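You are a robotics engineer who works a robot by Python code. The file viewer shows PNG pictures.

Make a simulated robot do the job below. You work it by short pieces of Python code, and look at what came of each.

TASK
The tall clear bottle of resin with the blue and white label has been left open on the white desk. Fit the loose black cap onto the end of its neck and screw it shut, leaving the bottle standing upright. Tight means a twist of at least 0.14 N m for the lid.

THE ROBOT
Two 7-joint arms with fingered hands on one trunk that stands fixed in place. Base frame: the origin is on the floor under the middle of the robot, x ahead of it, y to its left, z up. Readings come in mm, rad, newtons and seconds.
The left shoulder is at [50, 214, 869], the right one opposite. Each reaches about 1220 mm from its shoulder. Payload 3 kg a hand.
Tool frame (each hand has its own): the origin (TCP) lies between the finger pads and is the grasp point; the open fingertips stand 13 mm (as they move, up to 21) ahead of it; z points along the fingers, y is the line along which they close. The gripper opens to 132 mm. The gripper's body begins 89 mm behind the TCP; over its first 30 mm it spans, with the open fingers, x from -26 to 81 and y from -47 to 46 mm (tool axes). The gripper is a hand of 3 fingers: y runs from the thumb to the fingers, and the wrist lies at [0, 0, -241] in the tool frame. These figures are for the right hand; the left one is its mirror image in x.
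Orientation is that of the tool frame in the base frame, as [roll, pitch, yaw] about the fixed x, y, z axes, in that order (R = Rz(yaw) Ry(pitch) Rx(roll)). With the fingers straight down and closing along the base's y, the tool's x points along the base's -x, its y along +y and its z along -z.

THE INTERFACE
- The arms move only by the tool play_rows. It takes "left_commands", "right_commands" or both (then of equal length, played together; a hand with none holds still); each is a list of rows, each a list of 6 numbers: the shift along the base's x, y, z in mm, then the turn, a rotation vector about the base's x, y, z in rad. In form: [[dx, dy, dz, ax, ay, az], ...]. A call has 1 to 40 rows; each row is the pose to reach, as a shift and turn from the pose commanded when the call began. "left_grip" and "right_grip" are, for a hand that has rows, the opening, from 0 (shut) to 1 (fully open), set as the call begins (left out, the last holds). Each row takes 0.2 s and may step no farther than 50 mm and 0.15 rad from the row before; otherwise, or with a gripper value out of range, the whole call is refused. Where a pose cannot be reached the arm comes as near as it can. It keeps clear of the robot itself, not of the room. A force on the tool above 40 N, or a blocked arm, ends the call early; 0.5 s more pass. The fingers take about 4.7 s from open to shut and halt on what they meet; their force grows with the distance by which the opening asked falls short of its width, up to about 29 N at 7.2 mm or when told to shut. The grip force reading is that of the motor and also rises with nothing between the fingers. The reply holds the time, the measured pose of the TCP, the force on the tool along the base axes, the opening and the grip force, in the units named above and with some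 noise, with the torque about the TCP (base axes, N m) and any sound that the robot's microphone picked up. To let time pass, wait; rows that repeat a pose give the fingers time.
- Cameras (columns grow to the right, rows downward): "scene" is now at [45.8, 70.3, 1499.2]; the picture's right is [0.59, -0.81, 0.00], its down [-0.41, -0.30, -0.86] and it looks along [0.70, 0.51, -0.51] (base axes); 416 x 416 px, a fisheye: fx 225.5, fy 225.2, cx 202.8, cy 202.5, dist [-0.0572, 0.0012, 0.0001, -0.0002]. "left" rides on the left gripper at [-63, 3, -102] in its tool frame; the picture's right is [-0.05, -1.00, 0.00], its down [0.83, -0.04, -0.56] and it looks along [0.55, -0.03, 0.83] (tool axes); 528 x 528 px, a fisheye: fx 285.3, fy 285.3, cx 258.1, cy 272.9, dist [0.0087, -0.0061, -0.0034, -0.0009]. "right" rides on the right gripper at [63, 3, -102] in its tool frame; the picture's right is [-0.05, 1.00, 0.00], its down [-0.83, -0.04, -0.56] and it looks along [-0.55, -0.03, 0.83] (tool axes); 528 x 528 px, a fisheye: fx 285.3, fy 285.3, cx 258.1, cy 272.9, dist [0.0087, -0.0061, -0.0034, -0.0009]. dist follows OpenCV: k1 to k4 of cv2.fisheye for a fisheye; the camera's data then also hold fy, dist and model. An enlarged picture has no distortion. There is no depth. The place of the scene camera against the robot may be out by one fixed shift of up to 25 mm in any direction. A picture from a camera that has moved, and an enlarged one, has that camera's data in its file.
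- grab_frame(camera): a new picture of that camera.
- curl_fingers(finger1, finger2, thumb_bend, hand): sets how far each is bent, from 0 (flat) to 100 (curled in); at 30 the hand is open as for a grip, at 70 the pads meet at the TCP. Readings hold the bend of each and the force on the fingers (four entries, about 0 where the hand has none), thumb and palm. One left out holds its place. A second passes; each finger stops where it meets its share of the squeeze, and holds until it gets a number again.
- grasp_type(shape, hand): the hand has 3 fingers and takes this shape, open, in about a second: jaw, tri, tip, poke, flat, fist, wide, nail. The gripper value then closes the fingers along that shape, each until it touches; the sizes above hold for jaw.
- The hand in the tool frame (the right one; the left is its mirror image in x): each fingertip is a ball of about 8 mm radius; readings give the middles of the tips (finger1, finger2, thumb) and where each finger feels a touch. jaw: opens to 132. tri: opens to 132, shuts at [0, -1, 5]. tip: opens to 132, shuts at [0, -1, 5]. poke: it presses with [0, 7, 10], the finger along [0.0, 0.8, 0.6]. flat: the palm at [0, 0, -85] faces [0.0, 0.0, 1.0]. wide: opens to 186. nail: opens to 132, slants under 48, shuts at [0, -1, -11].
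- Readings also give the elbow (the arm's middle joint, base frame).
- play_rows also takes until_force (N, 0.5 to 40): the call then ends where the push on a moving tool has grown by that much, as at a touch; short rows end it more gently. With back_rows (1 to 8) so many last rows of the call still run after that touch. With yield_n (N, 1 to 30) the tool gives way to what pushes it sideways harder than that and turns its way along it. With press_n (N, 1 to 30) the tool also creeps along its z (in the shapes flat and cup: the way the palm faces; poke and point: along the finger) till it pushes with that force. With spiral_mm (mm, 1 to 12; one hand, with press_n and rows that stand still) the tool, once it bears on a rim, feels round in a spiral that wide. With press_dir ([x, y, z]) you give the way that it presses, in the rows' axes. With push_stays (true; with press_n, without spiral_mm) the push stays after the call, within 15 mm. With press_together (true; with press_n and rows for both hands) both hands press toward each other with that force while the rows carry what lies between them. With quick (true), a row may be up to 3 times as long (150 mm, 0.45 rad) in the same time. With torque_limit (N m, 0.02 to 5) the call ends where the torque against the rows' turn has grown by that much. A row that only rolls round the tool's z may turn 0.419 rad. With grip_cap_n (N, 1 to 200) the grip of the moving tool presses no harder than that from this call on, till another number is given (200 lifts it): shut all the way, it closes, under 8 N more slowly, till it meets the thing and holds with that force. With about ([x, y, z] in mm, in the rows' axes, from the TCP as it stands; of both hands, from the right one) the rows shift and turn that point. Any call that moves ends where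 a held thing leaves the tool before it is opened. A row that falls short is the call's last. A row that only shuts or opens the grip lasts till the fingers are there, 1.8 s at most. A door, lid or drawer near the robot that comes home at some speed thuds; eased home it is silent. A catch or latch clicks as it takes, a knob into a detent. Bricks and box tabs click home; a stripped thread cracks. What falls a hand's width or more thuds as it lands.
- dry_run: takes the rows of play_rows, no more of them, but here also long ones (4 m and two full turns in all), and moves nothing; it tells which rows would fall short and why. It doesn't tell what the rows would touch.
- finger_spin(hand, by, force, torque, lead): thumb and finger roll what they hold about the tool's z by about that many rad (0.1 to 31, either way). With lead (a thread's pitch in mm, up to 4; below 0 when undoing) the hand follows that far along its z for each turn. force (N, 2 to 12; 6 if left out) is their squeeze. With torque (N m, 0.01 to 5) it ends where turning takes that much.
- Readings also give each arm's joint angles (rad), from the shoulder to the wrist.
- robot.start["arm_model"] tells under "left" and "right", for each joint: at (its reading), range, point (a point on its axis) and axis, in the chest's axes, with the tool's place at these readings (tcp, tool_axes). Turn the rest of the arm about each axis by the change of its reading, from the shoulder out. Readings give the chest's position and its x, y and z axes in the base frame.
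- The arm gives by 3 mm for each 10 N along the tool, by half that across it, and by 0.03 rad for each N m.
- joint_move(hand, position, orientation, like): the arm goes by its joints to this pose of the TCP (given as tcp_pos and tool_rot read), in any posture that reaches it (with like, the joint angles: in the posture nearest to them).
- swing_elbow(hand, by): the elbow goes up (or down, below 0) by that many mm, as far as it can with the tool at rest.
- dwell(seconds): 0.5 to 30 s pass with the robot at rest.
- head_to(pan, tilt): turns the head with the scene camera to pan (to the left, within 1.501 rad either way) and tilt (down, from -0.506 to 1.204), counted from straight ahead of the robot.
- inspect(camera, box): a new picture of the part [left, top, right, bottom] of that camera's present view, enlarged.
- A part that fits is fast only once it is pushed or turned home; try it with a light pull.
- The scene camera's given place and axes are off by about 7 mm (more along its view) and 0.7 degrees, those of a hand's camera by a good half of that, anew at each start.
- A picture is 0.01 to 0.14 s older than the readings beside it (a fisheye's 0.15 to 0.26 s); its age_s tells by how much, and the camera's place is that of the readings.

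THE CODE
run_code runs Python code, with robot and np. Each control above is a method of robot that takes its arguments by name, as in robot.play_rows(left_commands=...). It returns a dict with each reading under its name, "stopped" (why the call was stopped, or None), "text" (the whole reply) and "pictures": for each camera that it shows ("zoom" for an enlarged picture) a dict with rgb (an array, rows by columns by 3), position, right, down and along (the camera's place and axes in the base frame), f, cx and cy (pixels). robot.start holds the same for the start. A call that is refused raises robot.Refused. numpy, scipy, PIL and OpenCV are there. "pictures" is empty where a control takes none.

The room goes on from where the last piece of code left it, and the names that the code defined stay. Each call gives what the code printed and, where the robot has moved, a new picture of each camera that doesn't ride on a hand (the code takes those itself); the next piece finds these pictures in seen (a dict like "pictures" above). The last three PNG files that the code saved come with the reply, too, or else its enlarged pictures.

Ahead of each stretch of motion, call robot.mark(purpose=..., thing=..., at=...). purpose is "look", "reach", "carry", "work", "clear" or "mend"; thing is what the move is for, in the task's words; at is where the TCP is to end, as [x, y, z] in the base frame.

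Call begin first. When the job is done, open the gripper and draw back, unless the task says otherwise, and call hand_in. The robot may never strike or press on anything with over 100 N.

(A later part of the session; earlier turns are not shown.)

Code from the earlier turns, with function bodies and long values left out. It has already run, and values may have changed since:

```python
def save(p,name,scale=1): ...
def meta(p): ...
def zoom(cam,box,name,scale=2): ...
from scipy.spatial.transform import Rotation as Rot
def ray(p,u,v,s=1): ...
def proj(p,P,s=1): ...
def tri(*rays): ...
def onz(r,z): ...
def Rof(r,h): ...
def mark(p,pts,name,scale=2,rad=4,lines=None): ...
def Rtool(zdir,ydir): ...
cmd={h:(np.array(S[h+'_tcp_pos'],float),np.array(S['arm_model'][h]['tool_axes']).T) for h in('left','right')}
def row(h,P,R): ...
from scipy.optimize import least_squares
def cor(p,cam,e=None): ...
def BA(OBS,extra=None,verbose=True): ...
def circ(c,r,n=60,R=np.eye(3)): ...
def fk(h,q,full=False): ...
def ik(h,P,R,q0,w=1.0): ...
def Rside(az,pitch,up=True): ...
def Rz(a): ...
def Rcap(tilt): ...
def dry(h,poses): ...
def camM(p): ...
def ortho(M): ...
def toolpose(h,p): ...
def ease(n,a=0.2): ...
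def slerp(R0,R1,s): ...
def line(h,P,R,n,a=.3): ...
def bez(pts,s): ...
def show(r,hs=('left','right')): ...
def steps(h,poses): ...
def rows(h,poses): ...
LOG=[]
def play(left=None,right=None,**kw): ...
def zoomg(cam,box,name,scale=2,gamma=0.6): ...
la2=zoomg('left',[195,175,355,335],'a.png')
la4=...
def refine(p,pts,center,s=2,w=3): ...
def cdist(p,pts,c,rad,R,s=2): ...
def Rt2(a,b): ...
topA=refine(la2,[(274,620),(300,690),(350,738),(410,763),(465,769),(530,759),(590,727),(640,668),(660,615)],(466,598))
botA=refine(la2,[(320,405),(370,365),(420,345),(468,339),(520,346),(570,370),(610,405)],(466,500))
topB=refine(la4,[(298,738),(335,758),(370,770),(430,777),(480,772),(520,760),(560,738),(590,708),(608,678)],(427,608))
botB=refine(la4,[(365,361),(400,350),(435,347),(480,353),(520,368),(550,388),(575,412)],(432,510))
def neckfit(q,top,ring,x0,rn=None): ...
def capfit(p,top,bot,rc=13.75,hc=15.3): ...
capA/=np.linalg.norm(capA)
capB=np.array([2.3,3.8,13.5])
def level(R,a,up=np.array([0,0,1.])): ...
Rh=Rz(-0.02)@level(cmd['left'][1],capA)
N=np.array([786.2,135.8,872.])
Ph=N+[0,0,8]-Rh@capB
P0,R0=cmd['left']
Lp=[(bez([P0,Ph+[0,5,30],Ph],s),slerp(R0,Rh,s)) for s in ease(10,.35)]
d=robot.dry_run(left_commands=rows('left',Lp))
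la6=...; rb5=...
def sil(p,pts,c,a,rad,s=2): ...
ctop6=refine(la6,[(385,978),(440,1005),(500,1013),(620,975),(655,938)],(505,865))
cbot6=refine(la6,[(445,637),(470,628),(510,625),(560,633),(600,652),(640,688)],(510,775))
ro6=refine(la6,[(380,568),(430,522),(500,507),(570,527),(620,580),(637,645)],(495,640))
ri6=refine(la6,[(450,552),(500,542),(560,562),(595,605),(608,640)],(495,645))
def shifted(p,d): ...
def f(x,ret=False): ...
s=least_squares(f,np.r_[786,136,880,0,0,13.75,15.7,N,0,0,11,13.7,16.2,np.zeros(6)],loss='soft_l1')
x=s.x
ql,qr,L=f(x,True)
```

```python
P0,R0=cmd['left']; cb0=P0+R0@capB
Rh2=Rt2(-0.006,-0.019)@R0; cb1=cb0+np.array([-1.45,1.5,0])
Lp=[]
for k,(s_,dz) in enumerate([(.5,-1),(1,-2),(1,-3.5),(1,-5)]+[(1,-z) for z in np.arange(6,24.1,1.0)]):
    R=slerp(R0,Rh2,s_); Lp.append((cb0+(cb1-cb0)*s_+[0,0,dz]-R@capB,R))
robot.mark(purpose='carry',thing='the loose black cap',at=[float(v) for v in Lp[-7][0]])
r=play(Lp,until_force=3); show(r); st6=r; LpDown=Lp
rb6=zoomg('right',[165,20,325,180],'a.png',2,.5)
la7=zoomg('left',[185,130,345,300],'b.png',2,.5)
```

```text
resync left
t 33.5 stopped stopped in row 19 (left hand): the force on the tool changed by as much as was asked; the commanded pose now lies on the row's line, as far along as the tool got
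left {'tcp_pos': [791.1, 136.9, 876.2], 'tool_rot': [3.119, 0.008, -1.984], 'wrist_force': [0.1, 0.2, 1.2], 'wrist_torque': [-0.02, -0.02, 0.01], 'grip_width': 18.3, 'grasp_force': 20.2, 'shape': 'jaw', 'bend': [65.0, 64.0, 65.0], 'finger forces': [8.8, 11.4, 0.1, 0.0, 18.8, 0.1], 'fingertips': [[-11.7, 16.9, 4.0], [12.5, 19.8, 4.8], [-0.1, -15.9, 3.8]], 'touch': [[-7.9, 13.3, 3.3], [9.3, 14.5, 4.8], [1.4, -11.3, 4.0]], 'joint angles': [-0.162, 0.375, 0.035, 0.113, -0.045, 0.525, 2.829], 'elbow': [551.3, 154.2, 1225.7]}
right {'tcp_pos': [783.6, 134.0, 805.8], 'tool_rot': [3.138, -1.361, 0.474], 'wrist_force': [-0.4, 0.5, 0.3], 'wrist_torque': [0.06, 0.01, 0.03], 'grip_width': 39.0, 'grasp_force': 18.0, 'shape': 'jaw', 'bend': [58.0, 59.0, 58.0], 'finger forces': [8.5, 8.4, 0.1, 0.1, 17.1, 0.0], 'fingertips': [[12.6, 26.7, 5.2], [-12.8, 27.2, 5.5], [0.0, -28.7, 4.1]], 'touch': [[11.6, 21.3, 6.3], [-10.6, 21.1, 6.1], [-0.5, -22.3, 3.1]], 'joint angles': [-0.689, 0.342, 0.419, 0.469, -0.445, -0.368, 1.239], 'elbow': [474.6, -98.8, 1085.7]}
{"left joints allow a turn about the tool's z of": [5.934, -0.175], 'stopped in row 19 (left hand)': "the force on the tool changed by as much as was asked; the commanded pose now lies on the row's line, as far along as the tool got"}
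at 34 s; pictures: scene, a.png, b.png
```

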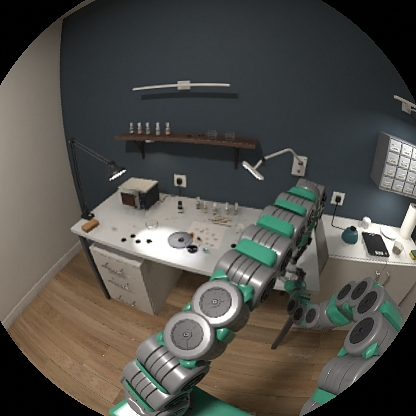

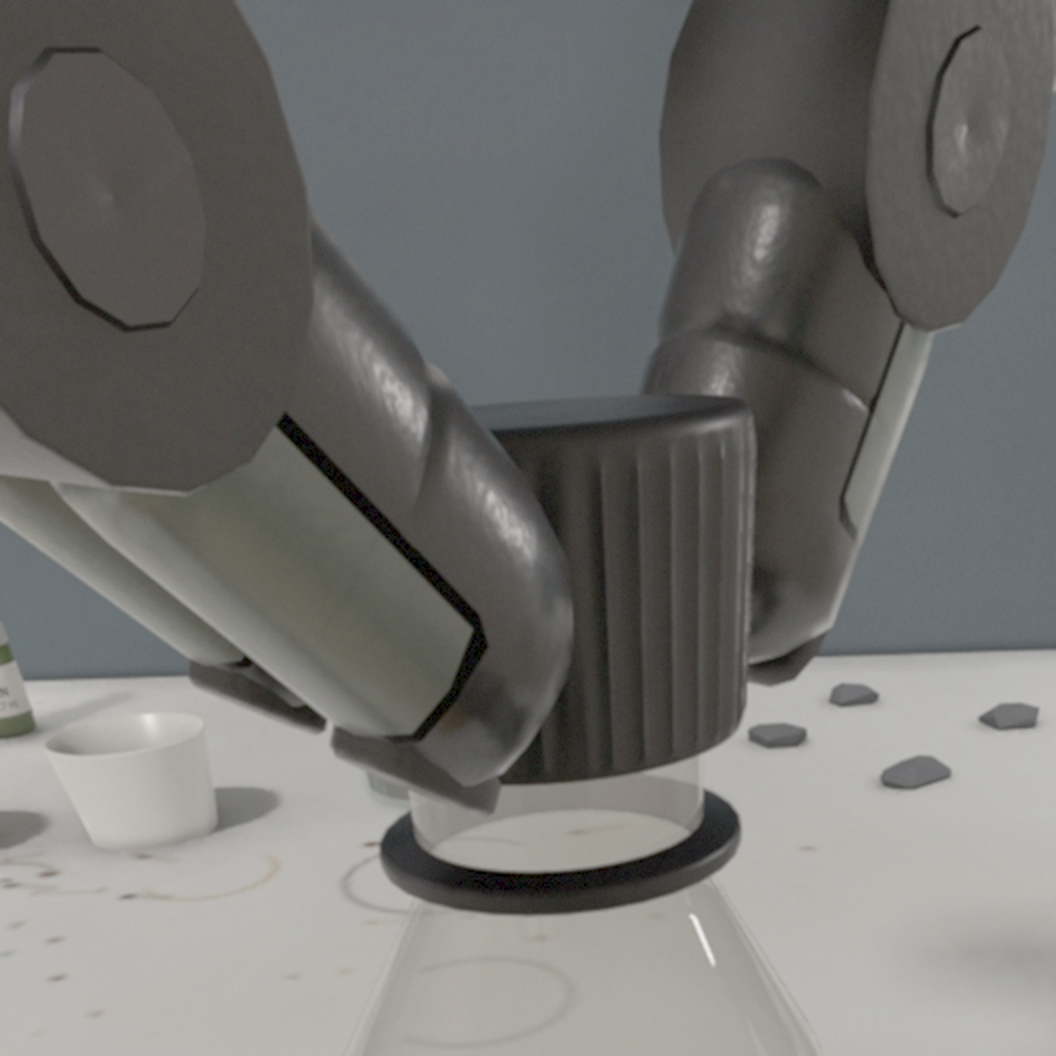

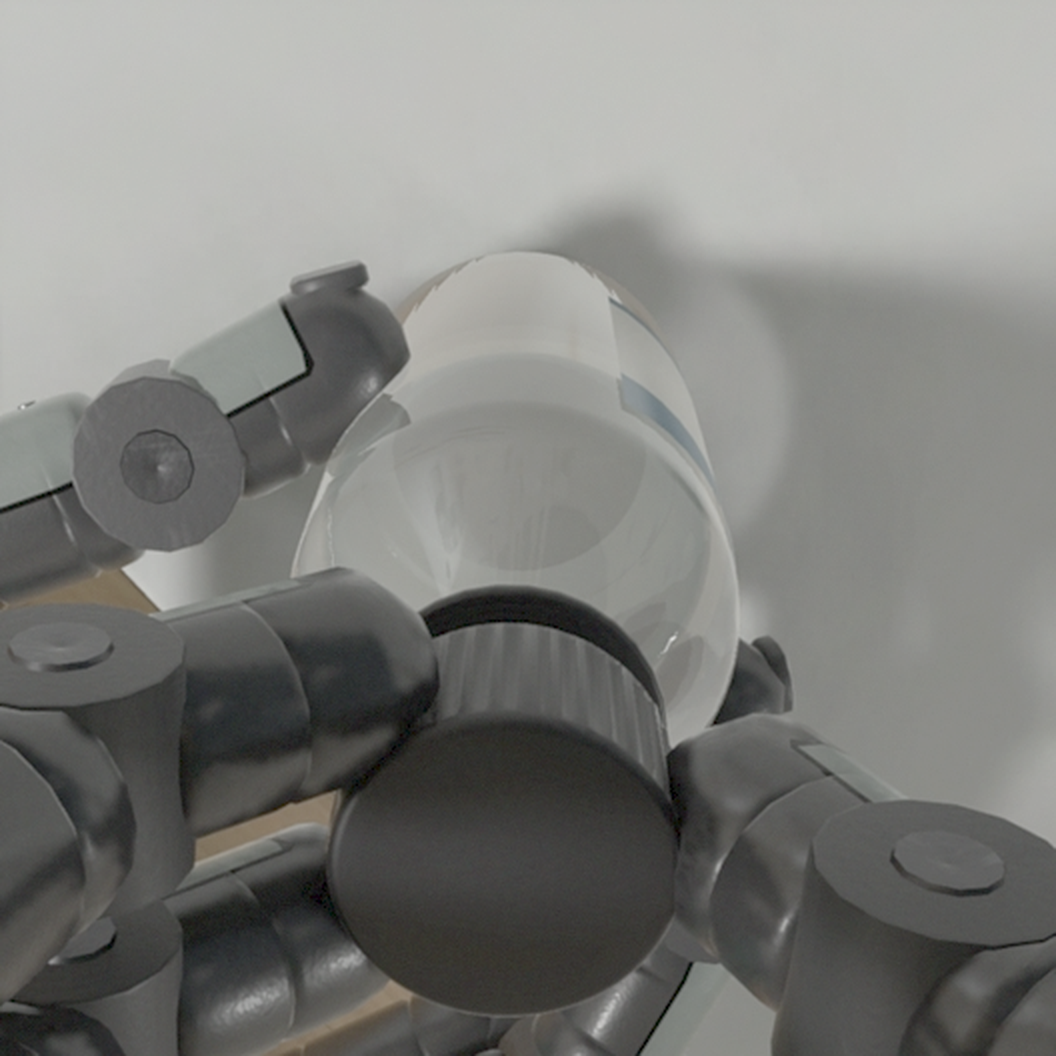

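```python
capC=np.array([1.9,3.9,4.5]); turned=0.
def yawof(r): return r['left_tool_rot'][2]
def twist(angs,**kw):
    global turned
    ab=cmd['left'][1]@capC; rws=[[0,0,0,0,0,-float(a)] for a in angs]
    y0=yawof(LOG[-1])
    r=robot.play_rows(left_commands=rws,about=[float(v) for v in ab],**kw); LOG.append(r)
    a=angs[-1] if r['stopped'] is None else (y0-yawof(r)+.1)%(2*np.pi)-.1
    turned+=a; cmd['left']=(np.array(r['left_tcp_pos'],float),Rz(-a)@cmd['left'][1]); print('turned',a,turned)
    return r
print(robot.dry_run(left_commands=[[0,0,0,0,0,-0.145*k] for k in range(1,41)])['text'])
robot.mark(purpose='work',thing='the black cap',at=[float(v) for v in cmd['left'][0]+[-9,-1,-2]])
r=twist(0.145*np.arange(1,21),press_n=3,press_dir=[0,0,-1],torque_limit=0.1); show(r)
rb7=zoomg('right',[165,20,325,180],'a.png',2,.5)
la8=zoomg('left',[185,130,345,300],'b.png',2,.5)
```

```text
every row is in reach
left fingertips at the last pose, as now bent (base frame): [[772.0, 147.0, 873.0], [772.0, 123.0, 872.0], [806.0, 138.0, 873.0]]
turned 2.9 2.9
t 38.0 stopped None
left {'tcp_pos': [781.7, 134.5, 874.4], 'tool_rot': [3.119, 0.005, 1.396], 'wrist_force': [2.2, 0.2, 2.7], 'wrist_torque': [0.03, -0.01, 0.04], 'grip_width': 18.7, 'grasp_force': 20.3, 'shape': 'jaw', 'bend': [65.0, 64.0, 65.0], 'finger forces': [8.7, 12.9, 0.0, 0.0, 18.4, 0.1], 'fingertips': [[-11.7, 16.9, 4.0], [12.5, 19.8, 4.8], [-0.1, -15.9, 3.8]], 'touch': [[-7.9, 13.4, 3.3], [9.2, 14.1, 5.4], [0.5, -9.1, 4.3]], 'joint angles': [0.087, 0.351, -0.133, 0.152, 0.138, 0.482, -0.044], 'elbow': [539.0, 170.5, 1240.9]}
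right {'tcp_pos': [783.1, 133.6, 805.3], 'tool_rot': [3.136, -1.362, 0.48], 'wrist_force': [-0.4, -1.3, 2.6], 'wrist_torque': [-0.01, -0.01, -0.01], 'grip_width': 38.6, 'grasp_force': 18.3, 'shape': 'jaw', 'bend': [58.0, 59.0, 58.0], 'finger forces': [8.7, 8.5, 0.1, 0.0, 17.7, 0.0], 'fingertips': [[12.6, 26.7, 5.2], [-12.8, 27.2, 5.5], [0.0, -28.7, 4.1]], 'touch': [[10.5, 22.4, 5.0], [-10.9, 21.5, 5.8], [0.2, -23.5, 2.2]], 'joint angles': [-0.688, 0.34, 0.419, 0.471, -0.443, -0.368, 1.237], 'elbow': [474.4, -94.8, 1084.9]}
{"left joints allow a turn about the tool's z of": [3.142, -2.967]}
at 38 s; pictures: scene, a.png, b.png
```

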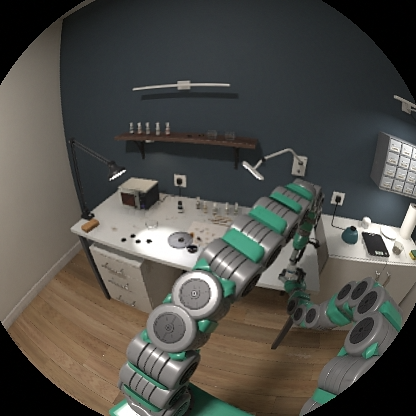

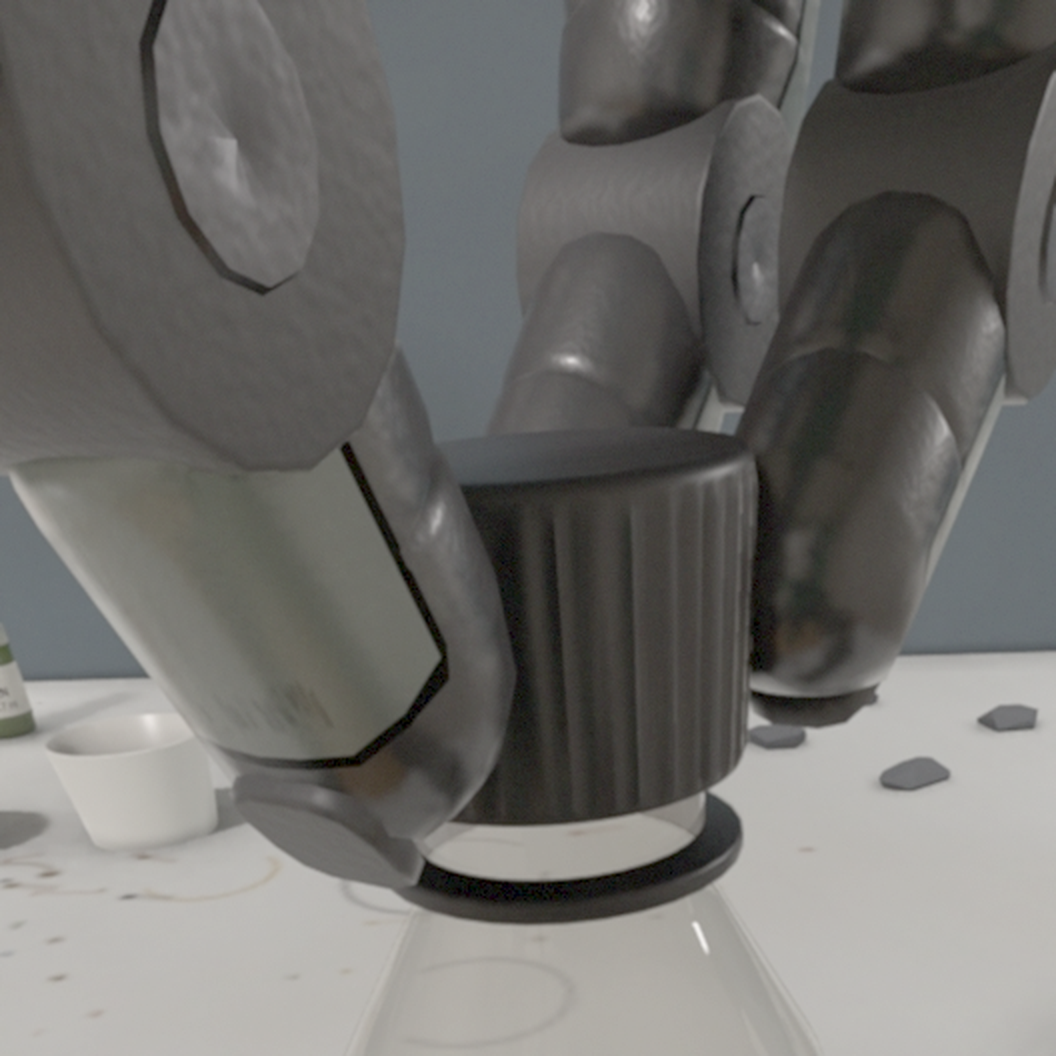

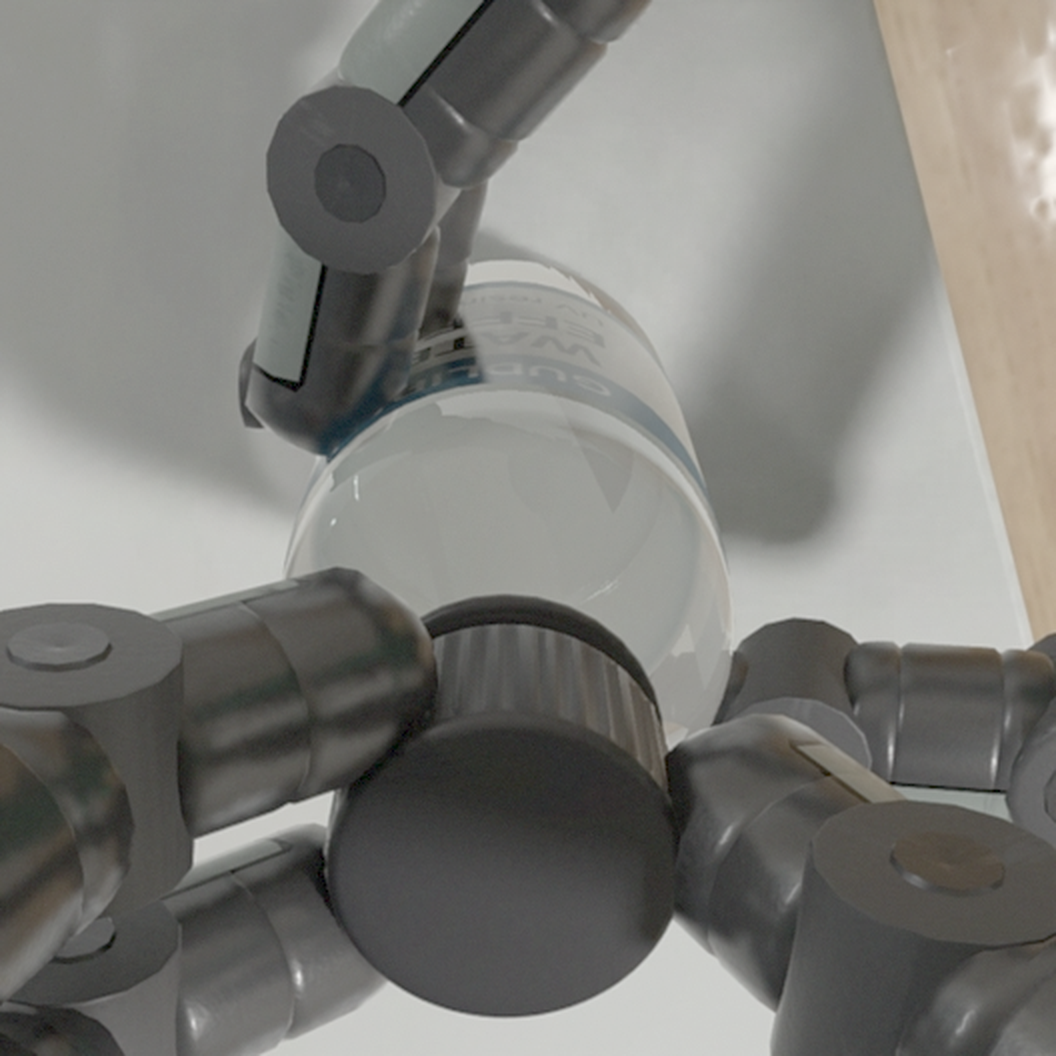

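```python
r=twist(0.145*np.arange(1,21),press_n=3,press_dir=[0,0,-1],torque_limit=0.1); show(r)
rb8=zoomg('right',[165,20,325,180],'a.png',2,.5)
la9=zoomg('left',[185,130,345,300],'b.png',2,.5)
r5=robot.grab_frame(camera='right')['pictures']['right']; save(r5,'c.png',2)
```

```text
turned 1.6629999999999998 4.563
t 41.1 stopped stopped in row 13 (left hand): the torque grew by the amount asked; the commanded pose is now the measured one
left {'tcp_pos': [785.4, 140.2, 873.3], 'tool_rot': [3.121, 0.01, -0.267], 'wrist_force': [1.4, -0.1, 1.8], 'wrist_torque': [0.03, -0.03, 0.04], 'grip_width': 18.8, 'grasp_force': 20.1, 'shape': 'jaw', 'bend': [65.0, 64.0, 65.0], 'finger forces': [8.0, 13.2, 0.0, 0.1, 19.2, 0.0], 'fingertips': [[-11.7, 16.9, 4.0], [12.5, 19.8, 4.8], [-0.1, -15.9, 3.8]], 'touch': [[-7.8, 13.0, 4.5], [9.1, 13.6, 4.2], [0.8, -10.6, 4.3]], 'joint angles': [0.302, 0.382, -0.26, 0.084, 0.225, 0.539, -1.649], 'elbow': [547.0, 194.9, 1214.2]}
right {'tcp_pos': [783.2, 133.9, 805.3], 'tool_rot': [3.122, -1.362, 0.485], 'wrist_force': [-0.2, 0.2, 0.7], 'wrist_torque': [-0.04, -0.02, -0.05], 'grip_width': 38.9, 'grasp_force': 17.8, 'shape': 'jaw', 'bend': [59.0, 59.0, 58.0], 'finger forces': [8.8, 8.3, 0.1, 0.0, 17.4, 0.0], 'fingertips': [[12.6, 26.7, 5.2], [-12.8, 27.2, 5.5], [0.0, -28.7, 4.1]], 'touch': [[11.9, 20.9, 4.6], [-10.7, 20.7, 6.2], [0.2, -23.0, 2.8]], 'joint angles': [-0.693, 0.34, 0.421, 0.471, -0.435, -0.37, 1.23], 'elbow': [471.8, -95.3, 1086.2]}
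{"left joints allow a turn about the tool's z of": [1.396, -4.887], 'stopped in row 13 (left hand)': 'the torque grew by the amount asked; the commanded pose is now the measured one'}
at 41 s; pictures: scene, a.png, b.png, c.png
```

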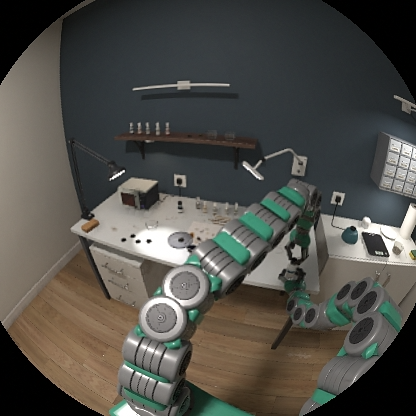

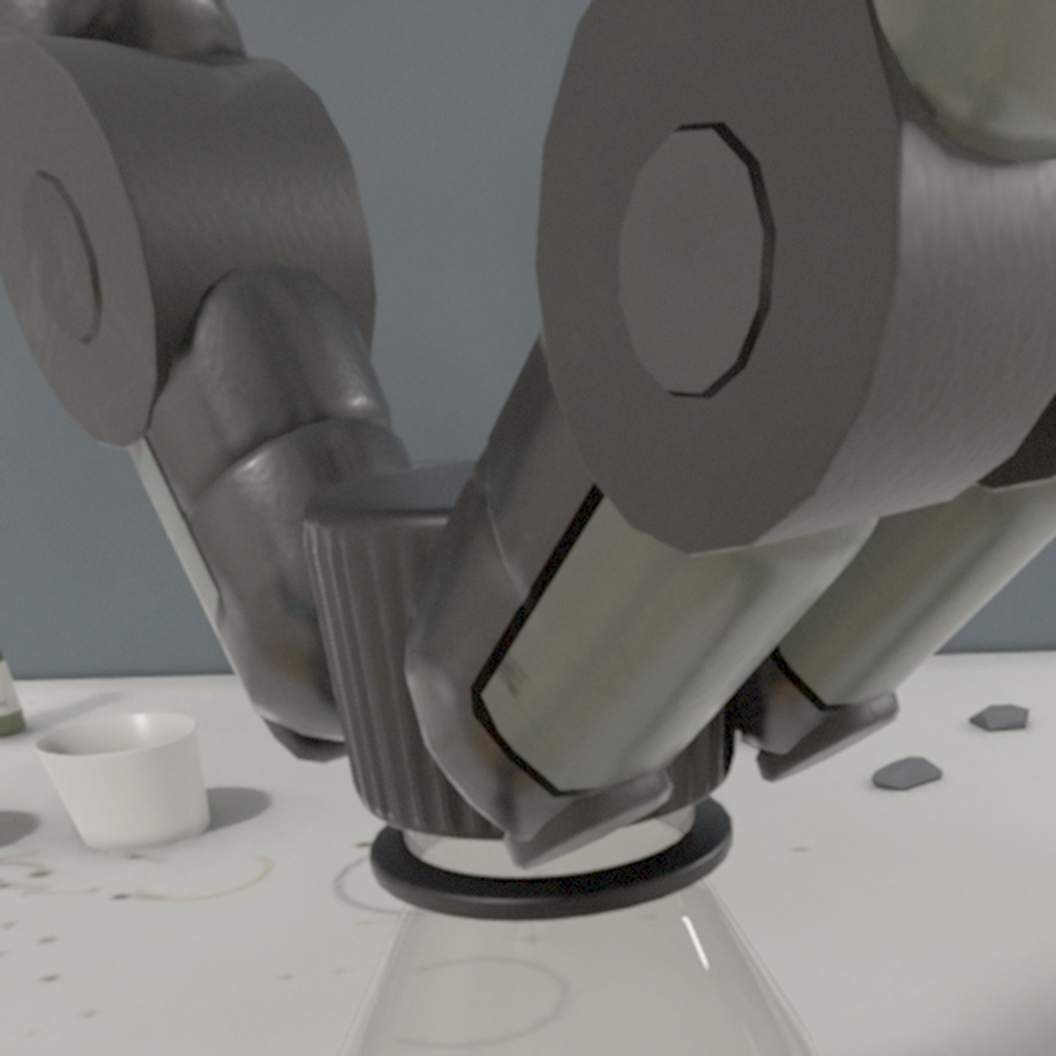

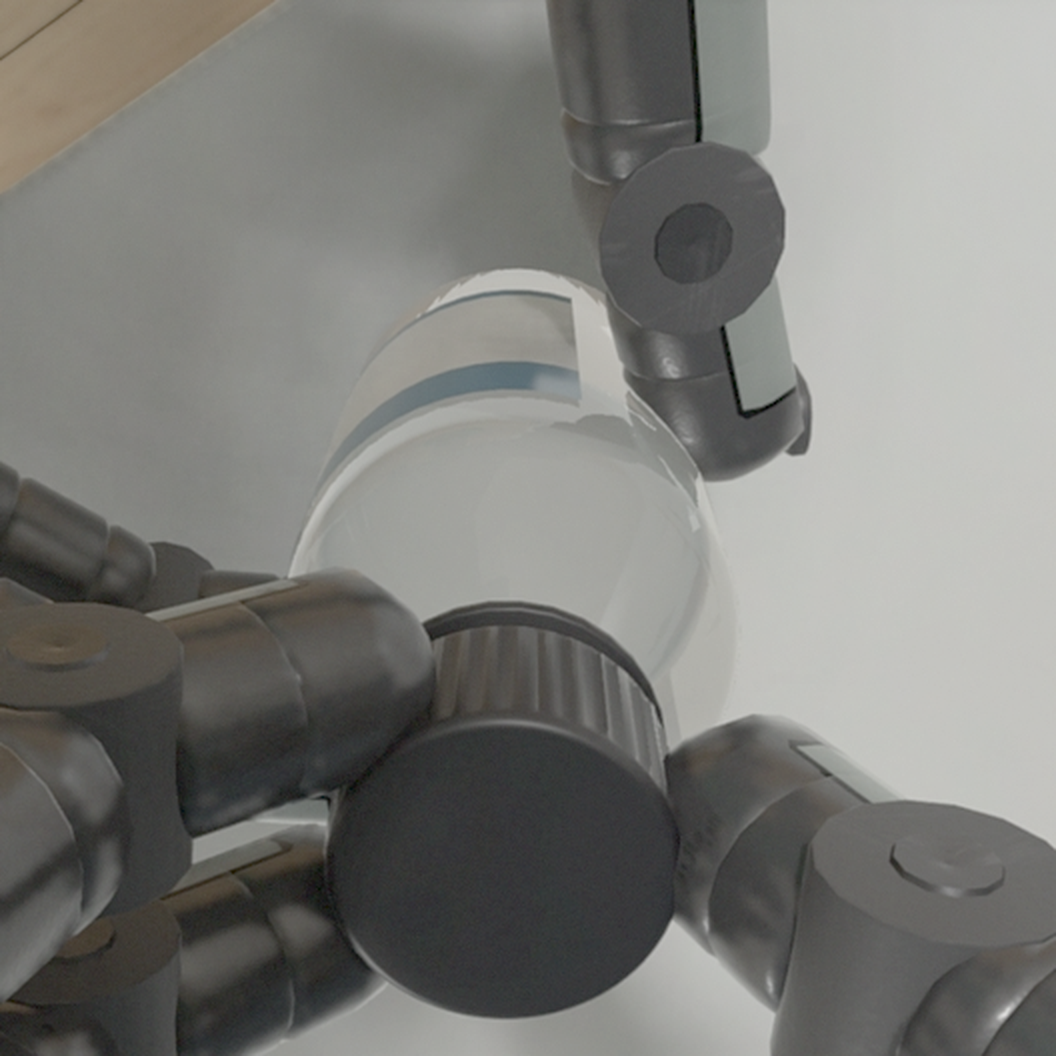

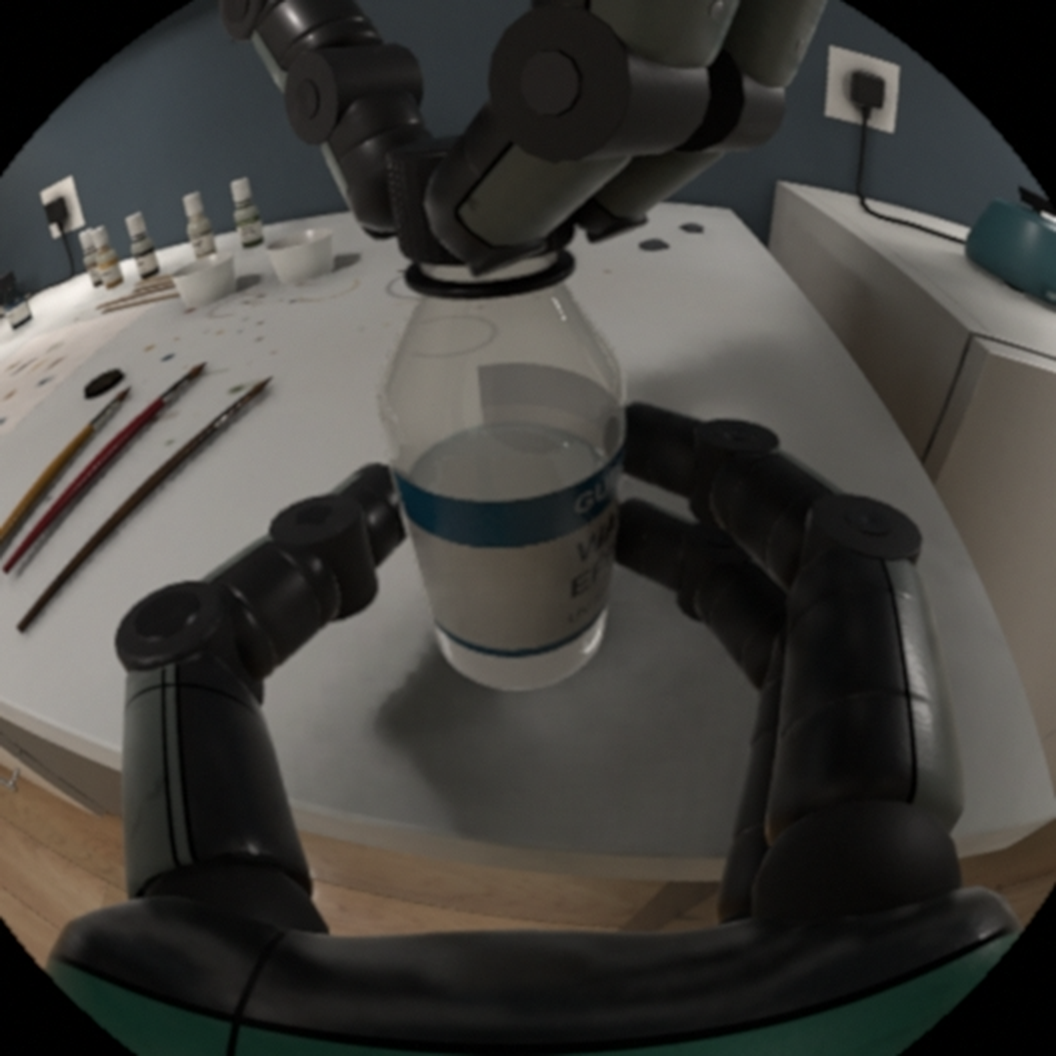

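```python
robot.mark(purpose='work',thing='the black cap',at=[float(v) for v in cmd['left'][0]])
r=twist(0.03*np.arange(1,41),press_n=3,press_dir=[0,0,-1],torque_limit=0.18); show(r); print(r['text'][-400:])
rb9=zoomg('right',[165,20,325,180],'a.png',2,.5)
la10=zoomg('left',[185,130,345,300],'b.png',2,.5)
r6=robot.grab_frame(camera='right')['pictures']['right']; save(r6,'c.png',2)
```

```text
turned 0.23199999999999996 4.795
t 44.3 stopped stopped in row 10 (left hand): the torque grew by the amount asked; the commanded pose is now the measured one
left {'tcp_pos': [786.4, 141.0, 873.7], 'tool_rot': [3.12, 0.01, -0.499], 'wrist_force': [0.9, -0.9, 1.1], 'wrist_torque': [-0.03, 0.01, 0.17], 'grip_width': 19.3, 'grasp_force': 20.0, 'shape': 'jaw', 'bend': [64.0, 64.0, 65.0], 'finger forces': [8.6, 14.6, 0.1, 0.0, 18.0, 0.1], 'fingertips': [[-11.3, 17.3, 3.5], [12.0, 18.3, 3.3], [-0.1, -15.9, 3.8]], 'touch': [[-8.8, 14.6, 4.7], [8.5, 14.1, 4.2], [-0.9, -10.3, 4.4]], 'joint angles': [0.354, 0.396, -0.291, 0.059, 0.225, 0.559, -1.855], 'elbow': [549.9, 197.3, 1199.9]}
right {'tcp_pos': [783.1, 133.8, 805.3], 'tool_rot': [3.109, -1.359, 0.488], 'wrist_force': [0.6, 0.6, 0.2], 'wrist_torque': [-0.02, 0.01, -0.13], 'grip_width': 38.9, 'grasp_force': 18.3, 'shape': 'jaw', 'bend': [59.0, 59.0, 58.0], 'finger forces': [8.6, 8.6, 0.1, 0.0, 18.1, 0.1], 'fingertips': [[12.6, 26.7, 5.2], [-12.4, 25.8, 4.7], [0.3, -29.9, 4.2]], 'touch': [[11.9, 20.8, 5.8], [-10.5, 20.9, 5.7], [0.3, -24.4, 2.7]], 'joint angles': [-0.7, 0.34, 0.422, 0.471, -0.421, -0.37, 1.222], 'elbow': [471.3, -94.2, 1084.0]}
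{"left joints allow a turn about the tool's z of": [1.222, -5.061], 'stopped in row 10 (left hand)': 'the torque grew by the amount asked; the commanded pose is now the measured one'}
t angles: [-0.7, 0.34, 0.422, 0.471, -0.421, -0.37, 1.222]
right_elbow: [471.3, -94.2, 1084.0]
left joints allow a turn about the tool's z of: [1.222, -5.061]
chest position: [-0.7, -0.1, 954.0]
chest axes: [[1.0, 0.0, 0.0], [0.0, 1.0, 0.0], [0.0, 0.0, 1.0]]
head pan, tilt: [0.634, 0.531]
stopped in row 10 (left hand): the torque grew by the amount asked; the commanded pose is now the measured one
at 44 s; pictures: scene, a.png, b.png, c.png
```

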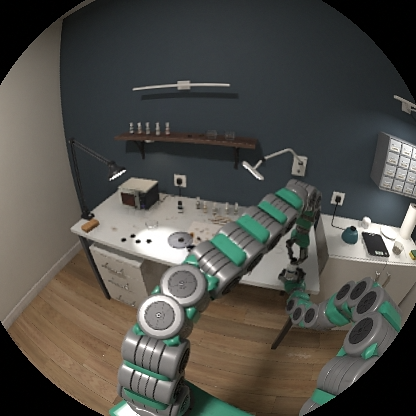

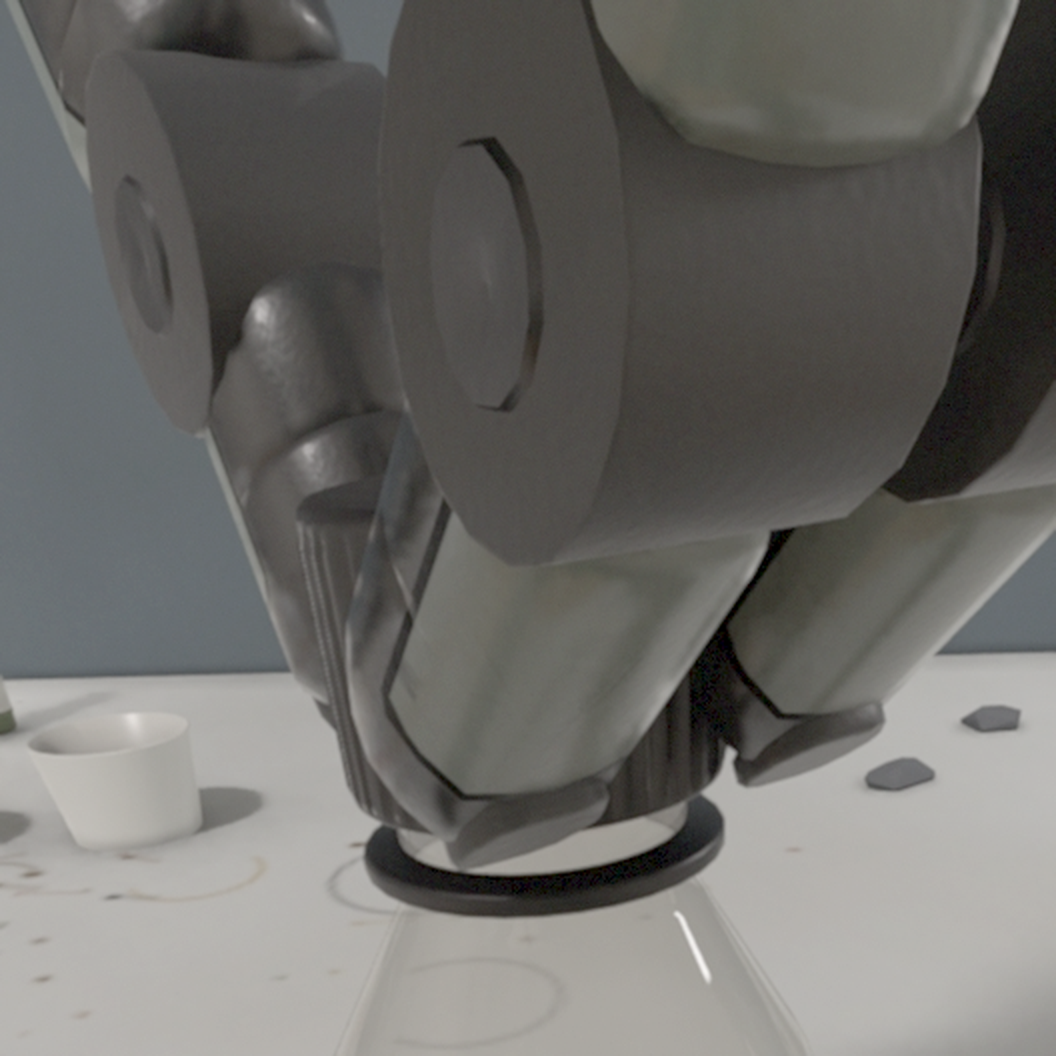

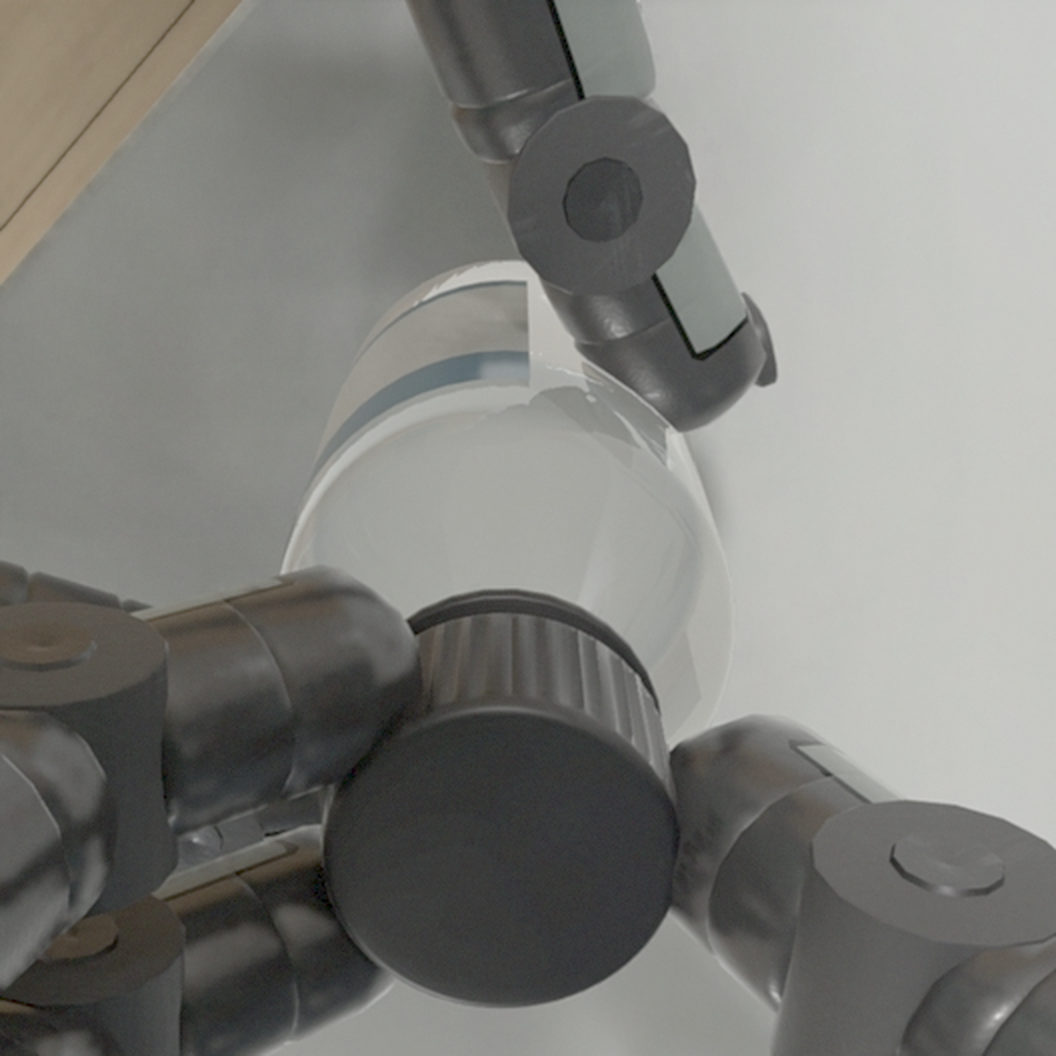

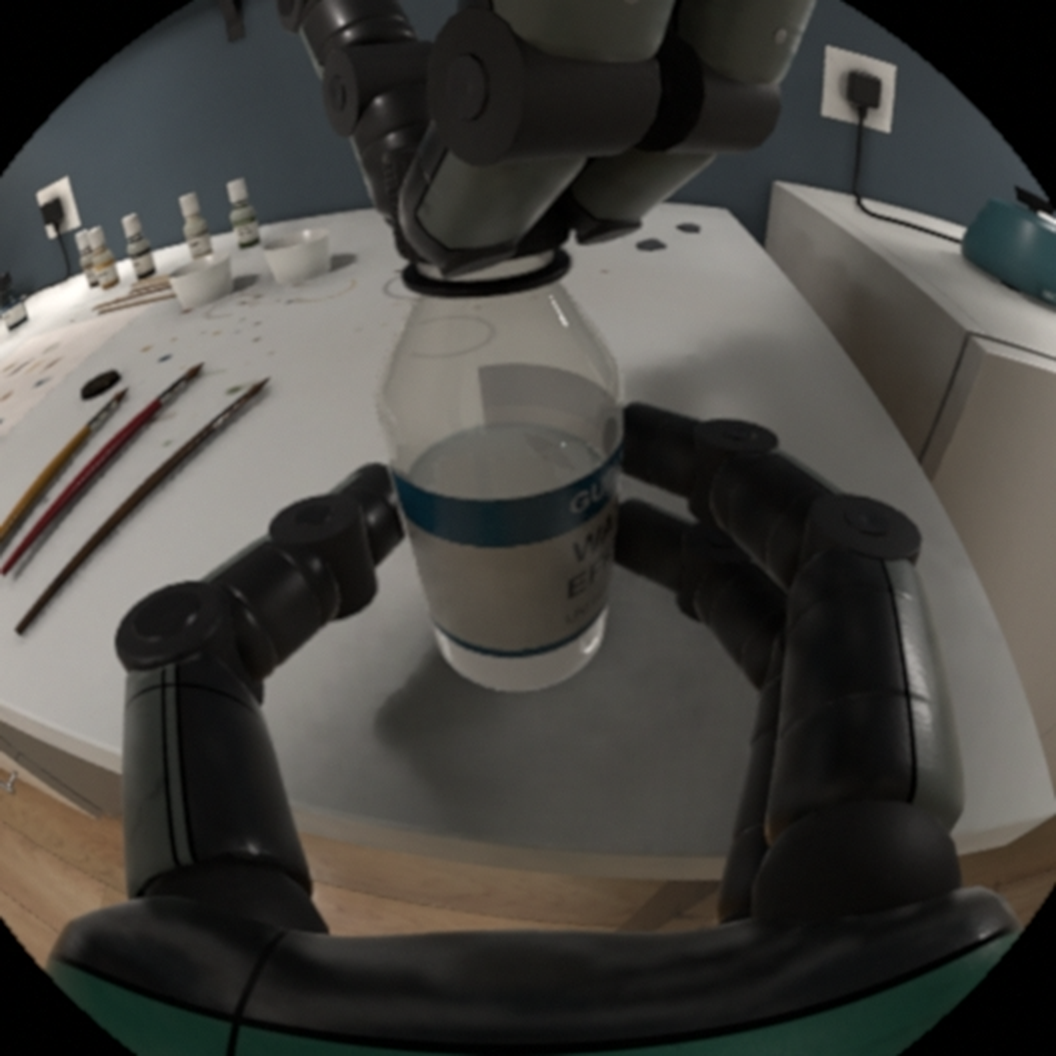

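```python
r=twist(0.02*np.arange(1,6),torque_limit=0.15); show(r)
rb10=zoomg('right',[165,20,325,180],'a.png',2,.5)
la11=zoomg('left',[185,130,345,300],'b.png',2,.5)
```

```text
turned 0.1 4.895
t 45.6 stopped None
left {'tcp_pos': [786.5, 141.2, 873.6], 'tool_rot': [3.125, 0.012, -0.6], 'wrist_force': [0.6, -0.8, 2.1], 'wrist_torque': [-0.04, 0.02, 0.27], 'grip_width': 19.3, 'grasp_force': 20.4, 'shape': 'jaw', 'bend': [64.0, 64.0, 65.0], 'finger forces': [8.9, 15.5, 0.1, 0.0, 17.6, 0.0], 'fingertips': [[-11.3, 17.3, 3.5], [12.0, 18.3, 3.3], [-0.1, -15.9, 3.8]], 'touch': [[-8.5, 14.1, 3.9], [7.2, 14.5, 3.8], [-0.6, -10.3, 4.3]], 'joint angles': [0.377, 0.401, -0.307, 0.047, 0.222, 0.565, -1.943], 'elbow': [548.5, 200.7, 1196.9]}
right {'tcp_pos': [783.0, 133.9, 805.4], 'tool_rot': [3.107, -1.361, 0.489], 'wrist_force': [-0.9, 1.6, 0.6], 'wrist_torque': [-0.08, -0.03, -0.22], 'grip_width': 38.9, 'grasp_force': 17.6, 'shape': 'jaw', 'bend': [59.0, 59.0, 58.0], 'finger forces': [8.0, 8.8, 0.0, 0.0, 18.6, 0.1], 'fingertips': [[12.1, 25.5, 5.0], [-12.4, 25.8, 4.7], [0.3, -29.9, 4.2]], 'touch': [[10.5, 20.2, 4.3], [-10.9, 21.0, 6.2], [0.2, -24.2, 2.9]], 'joint angles': [-0.702, 0.34, 0.422, 0.471, -0.417, -0.37, 1.22], 'elbow': [467.3, -93.8, 1081.7]}
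{"left joints allow a turn about the tool's z of": [1.047, -5.236]}
at 46 s; pictures: scene, a.png, b.png
```

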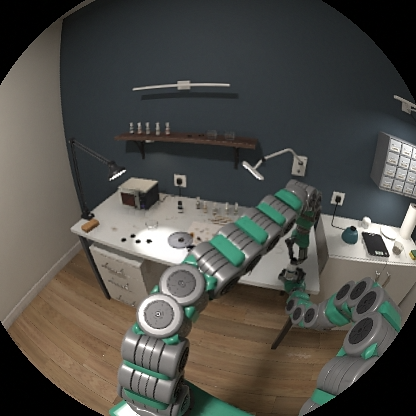

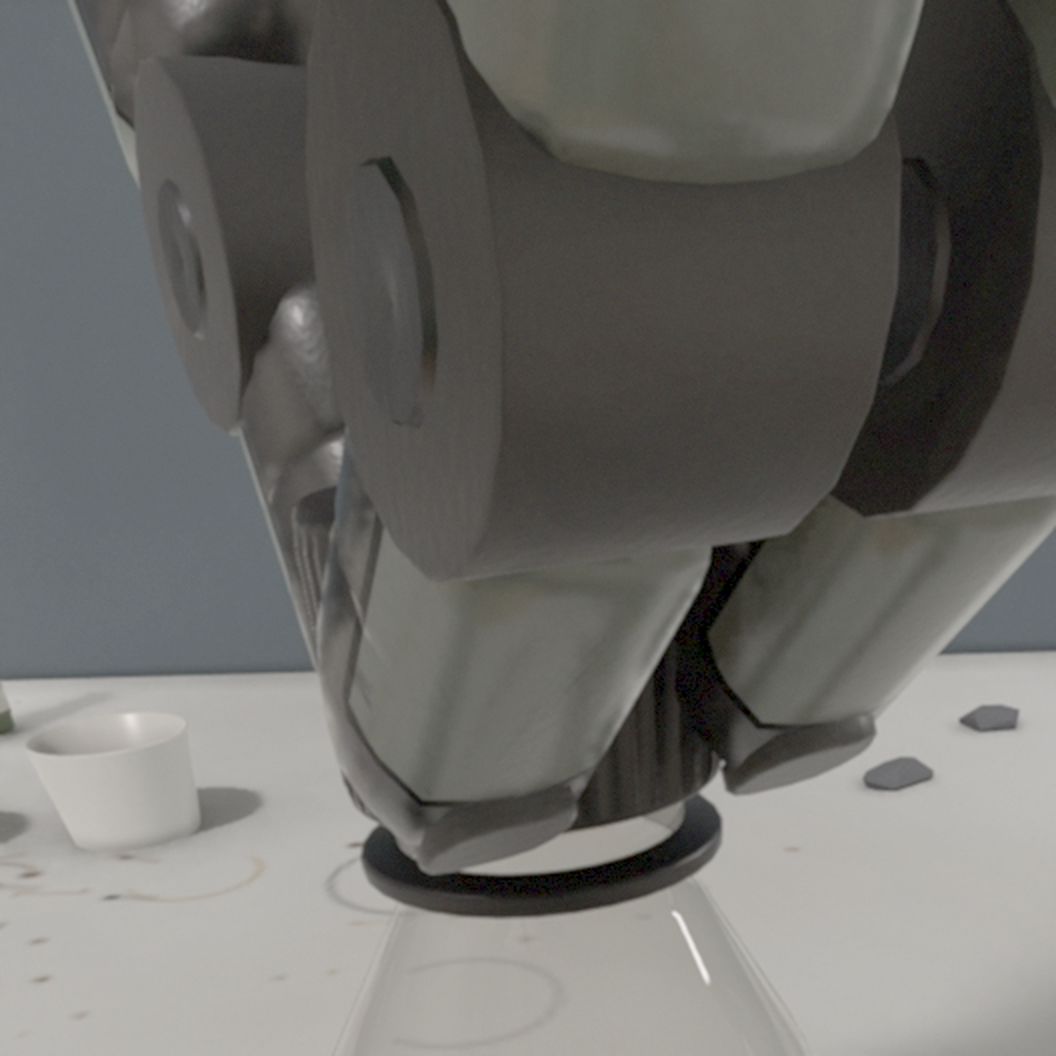

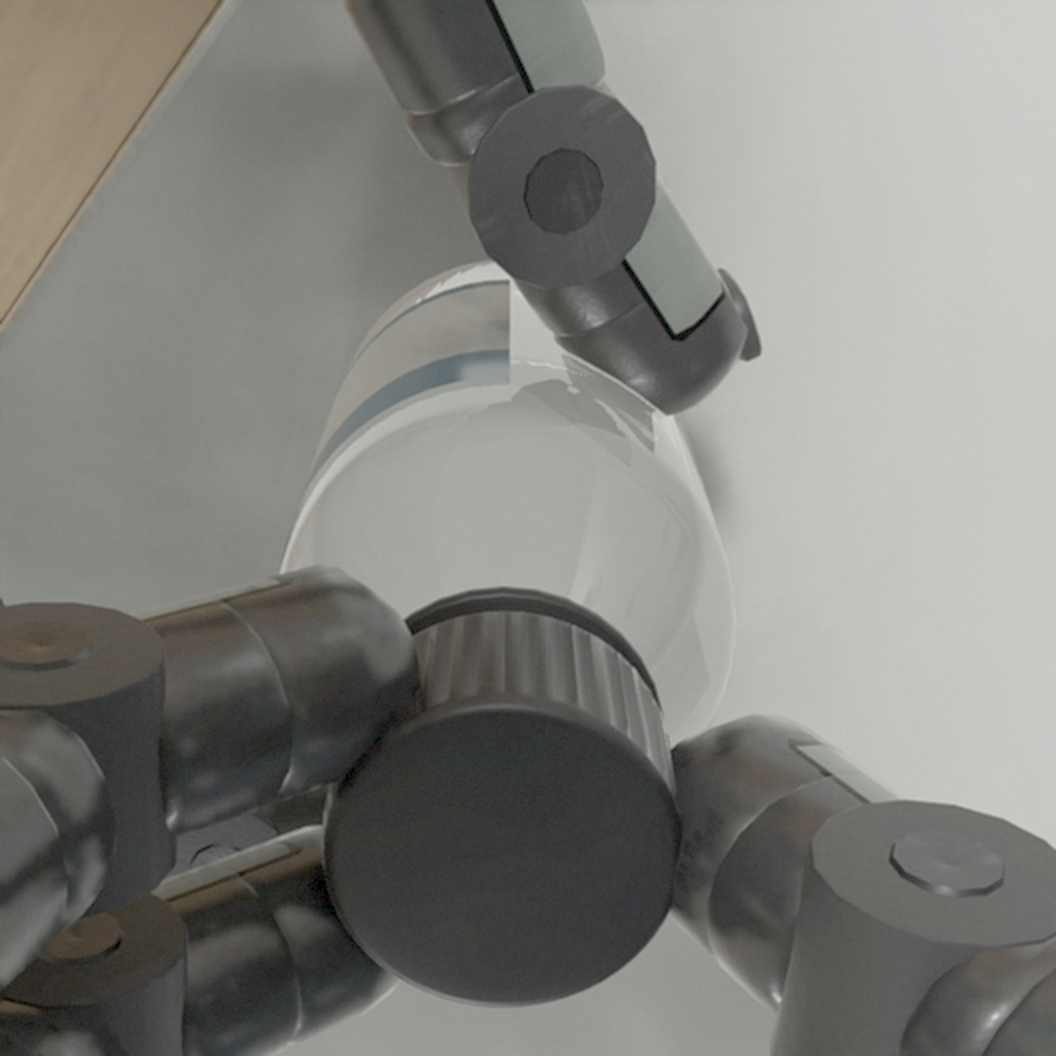

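```python
P0,R0=cmd['left']; Pe=np.array([690,270,990.])
Lp=[(bez([P0,P0+[0,0,95],Pe],s),R0) for s in ease(12,.35)]
d=robot.dry_run(left_commands=rows('left',Lp)); print(d['text'])
robot.mark(purpose='clear',thing='the black cap',at=[float(v) for v in Pe])
r=play([cmd['left']],left_grip=0.38); show(r,['left'])
if r['left_grip_width']>42 and d['text'].startswith('every row'):
    r=play(Lp); show(r)
rb11=zoomg('right',[175,50,325,200],'a.png',2,.5)
r7=robot.grab_frame(camera='right')['pictures']['right']; save(r7,'b.png',2)
```

```text
every row is in reach
left fingertips at the last pose, as now bent (base frame): [[671.0, 262.0, 987.0], [690.0, 248.0, 986.0], [700.0, 283.0, 986.0]]
t 47.1 stopped None
left {'tcp_pos': [786.5, 141.0, 873.5], 'tool_rot': [3.121, 0.009, -0.605], 'wrist_force': [0.3, 0.1, 0.4], 'mean force': [0.69, -0.9, 1.18], 'wrist_torque': [-0.01, 0.04, -0.01], 'grip_width': 50.7, 'grasp_force': 0.0, 'shape': 'jaw', 'bend': [55.0, 54.0, 55.0], 'finger forces': [0.0, 0.0, 0.0, 0.1, 0.0, 0.0], 'fingertips': [[-12.3, 33.3, 5.5], [12.8, 34.4, 4.4], [0.4, -33.9, 5.0]], 'joint angles': [0.379, 0.401, -0.307, 0.047, 0.222, 0.567, -1.946], 'elbow': [548.5, 200.7, 1196.9]}
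{"left joints allow a turn about the tool's z of": [1.047, -5.236]}
t 49.9 stopped None
left {'tcp_pos': [690.1, 270.4, 990.4], 'tool_rot': [3.121, 0.009, -0.605], 'wrist_force': [0.3, -0.3, 0.0], 'wrist_torque': [0.01, 0.02, -0.01], 'grip_width': 50.1, 'grasp_force': 0.0, 'shape': 'jaw', 'bend': [55.0, 55.0, 55.0], 'finger forces': [0.0, 0.0, 0.0, 0.0, 0.1, 0.0], 'fingertips': [[-12.3, 33.3, 5.5], [11.6, 32.8, 5.3], [0.4, -33.9, 5.0]], 'joint angles': [0.386, 0.234, -0.204, 0.218, 0.316, 0.517, -2.302], 'elbow': [456.6, 243.1, 1346.1]}
right {'tcp_pos': [783.2, 133.7, 805.3], 'tool_rot': [3.12, -1.363, 0.484], 'wrist_force': [-0.3, 0.2, -1.0], 'wrist_torque': [-0.02, 0.01, 0.0], 'grip_width': 37.9, 'grasp_force': 18.4, 'shape': 'jaw', 'bend': [58.0, 58.0, 58.0], 'finger forces': [9.7, 7.8, 0.1, 0.0, 17.4, 0.0], 'fingertips': [[12.0, 26.5, 6.5], [-11.9, 26.7, 6.0], [0.1, -28.7, 4.5]], 'touch': [[11.1, 22.5, 6.6], [-11.4, 22.2, 6.1], [0.6, -24.0, 3.8]], 'joint angles': [-0.695, 0.34, 0.421, 0.471, -0.429, -0.37, 1.227], 'elbow': [471.1, -97.8, 1083.6]}
{"left joints allow a turn about the tool's z of": [0.698, -5.236]}
at 50 s; pictures: scene, a.png, b.png
```

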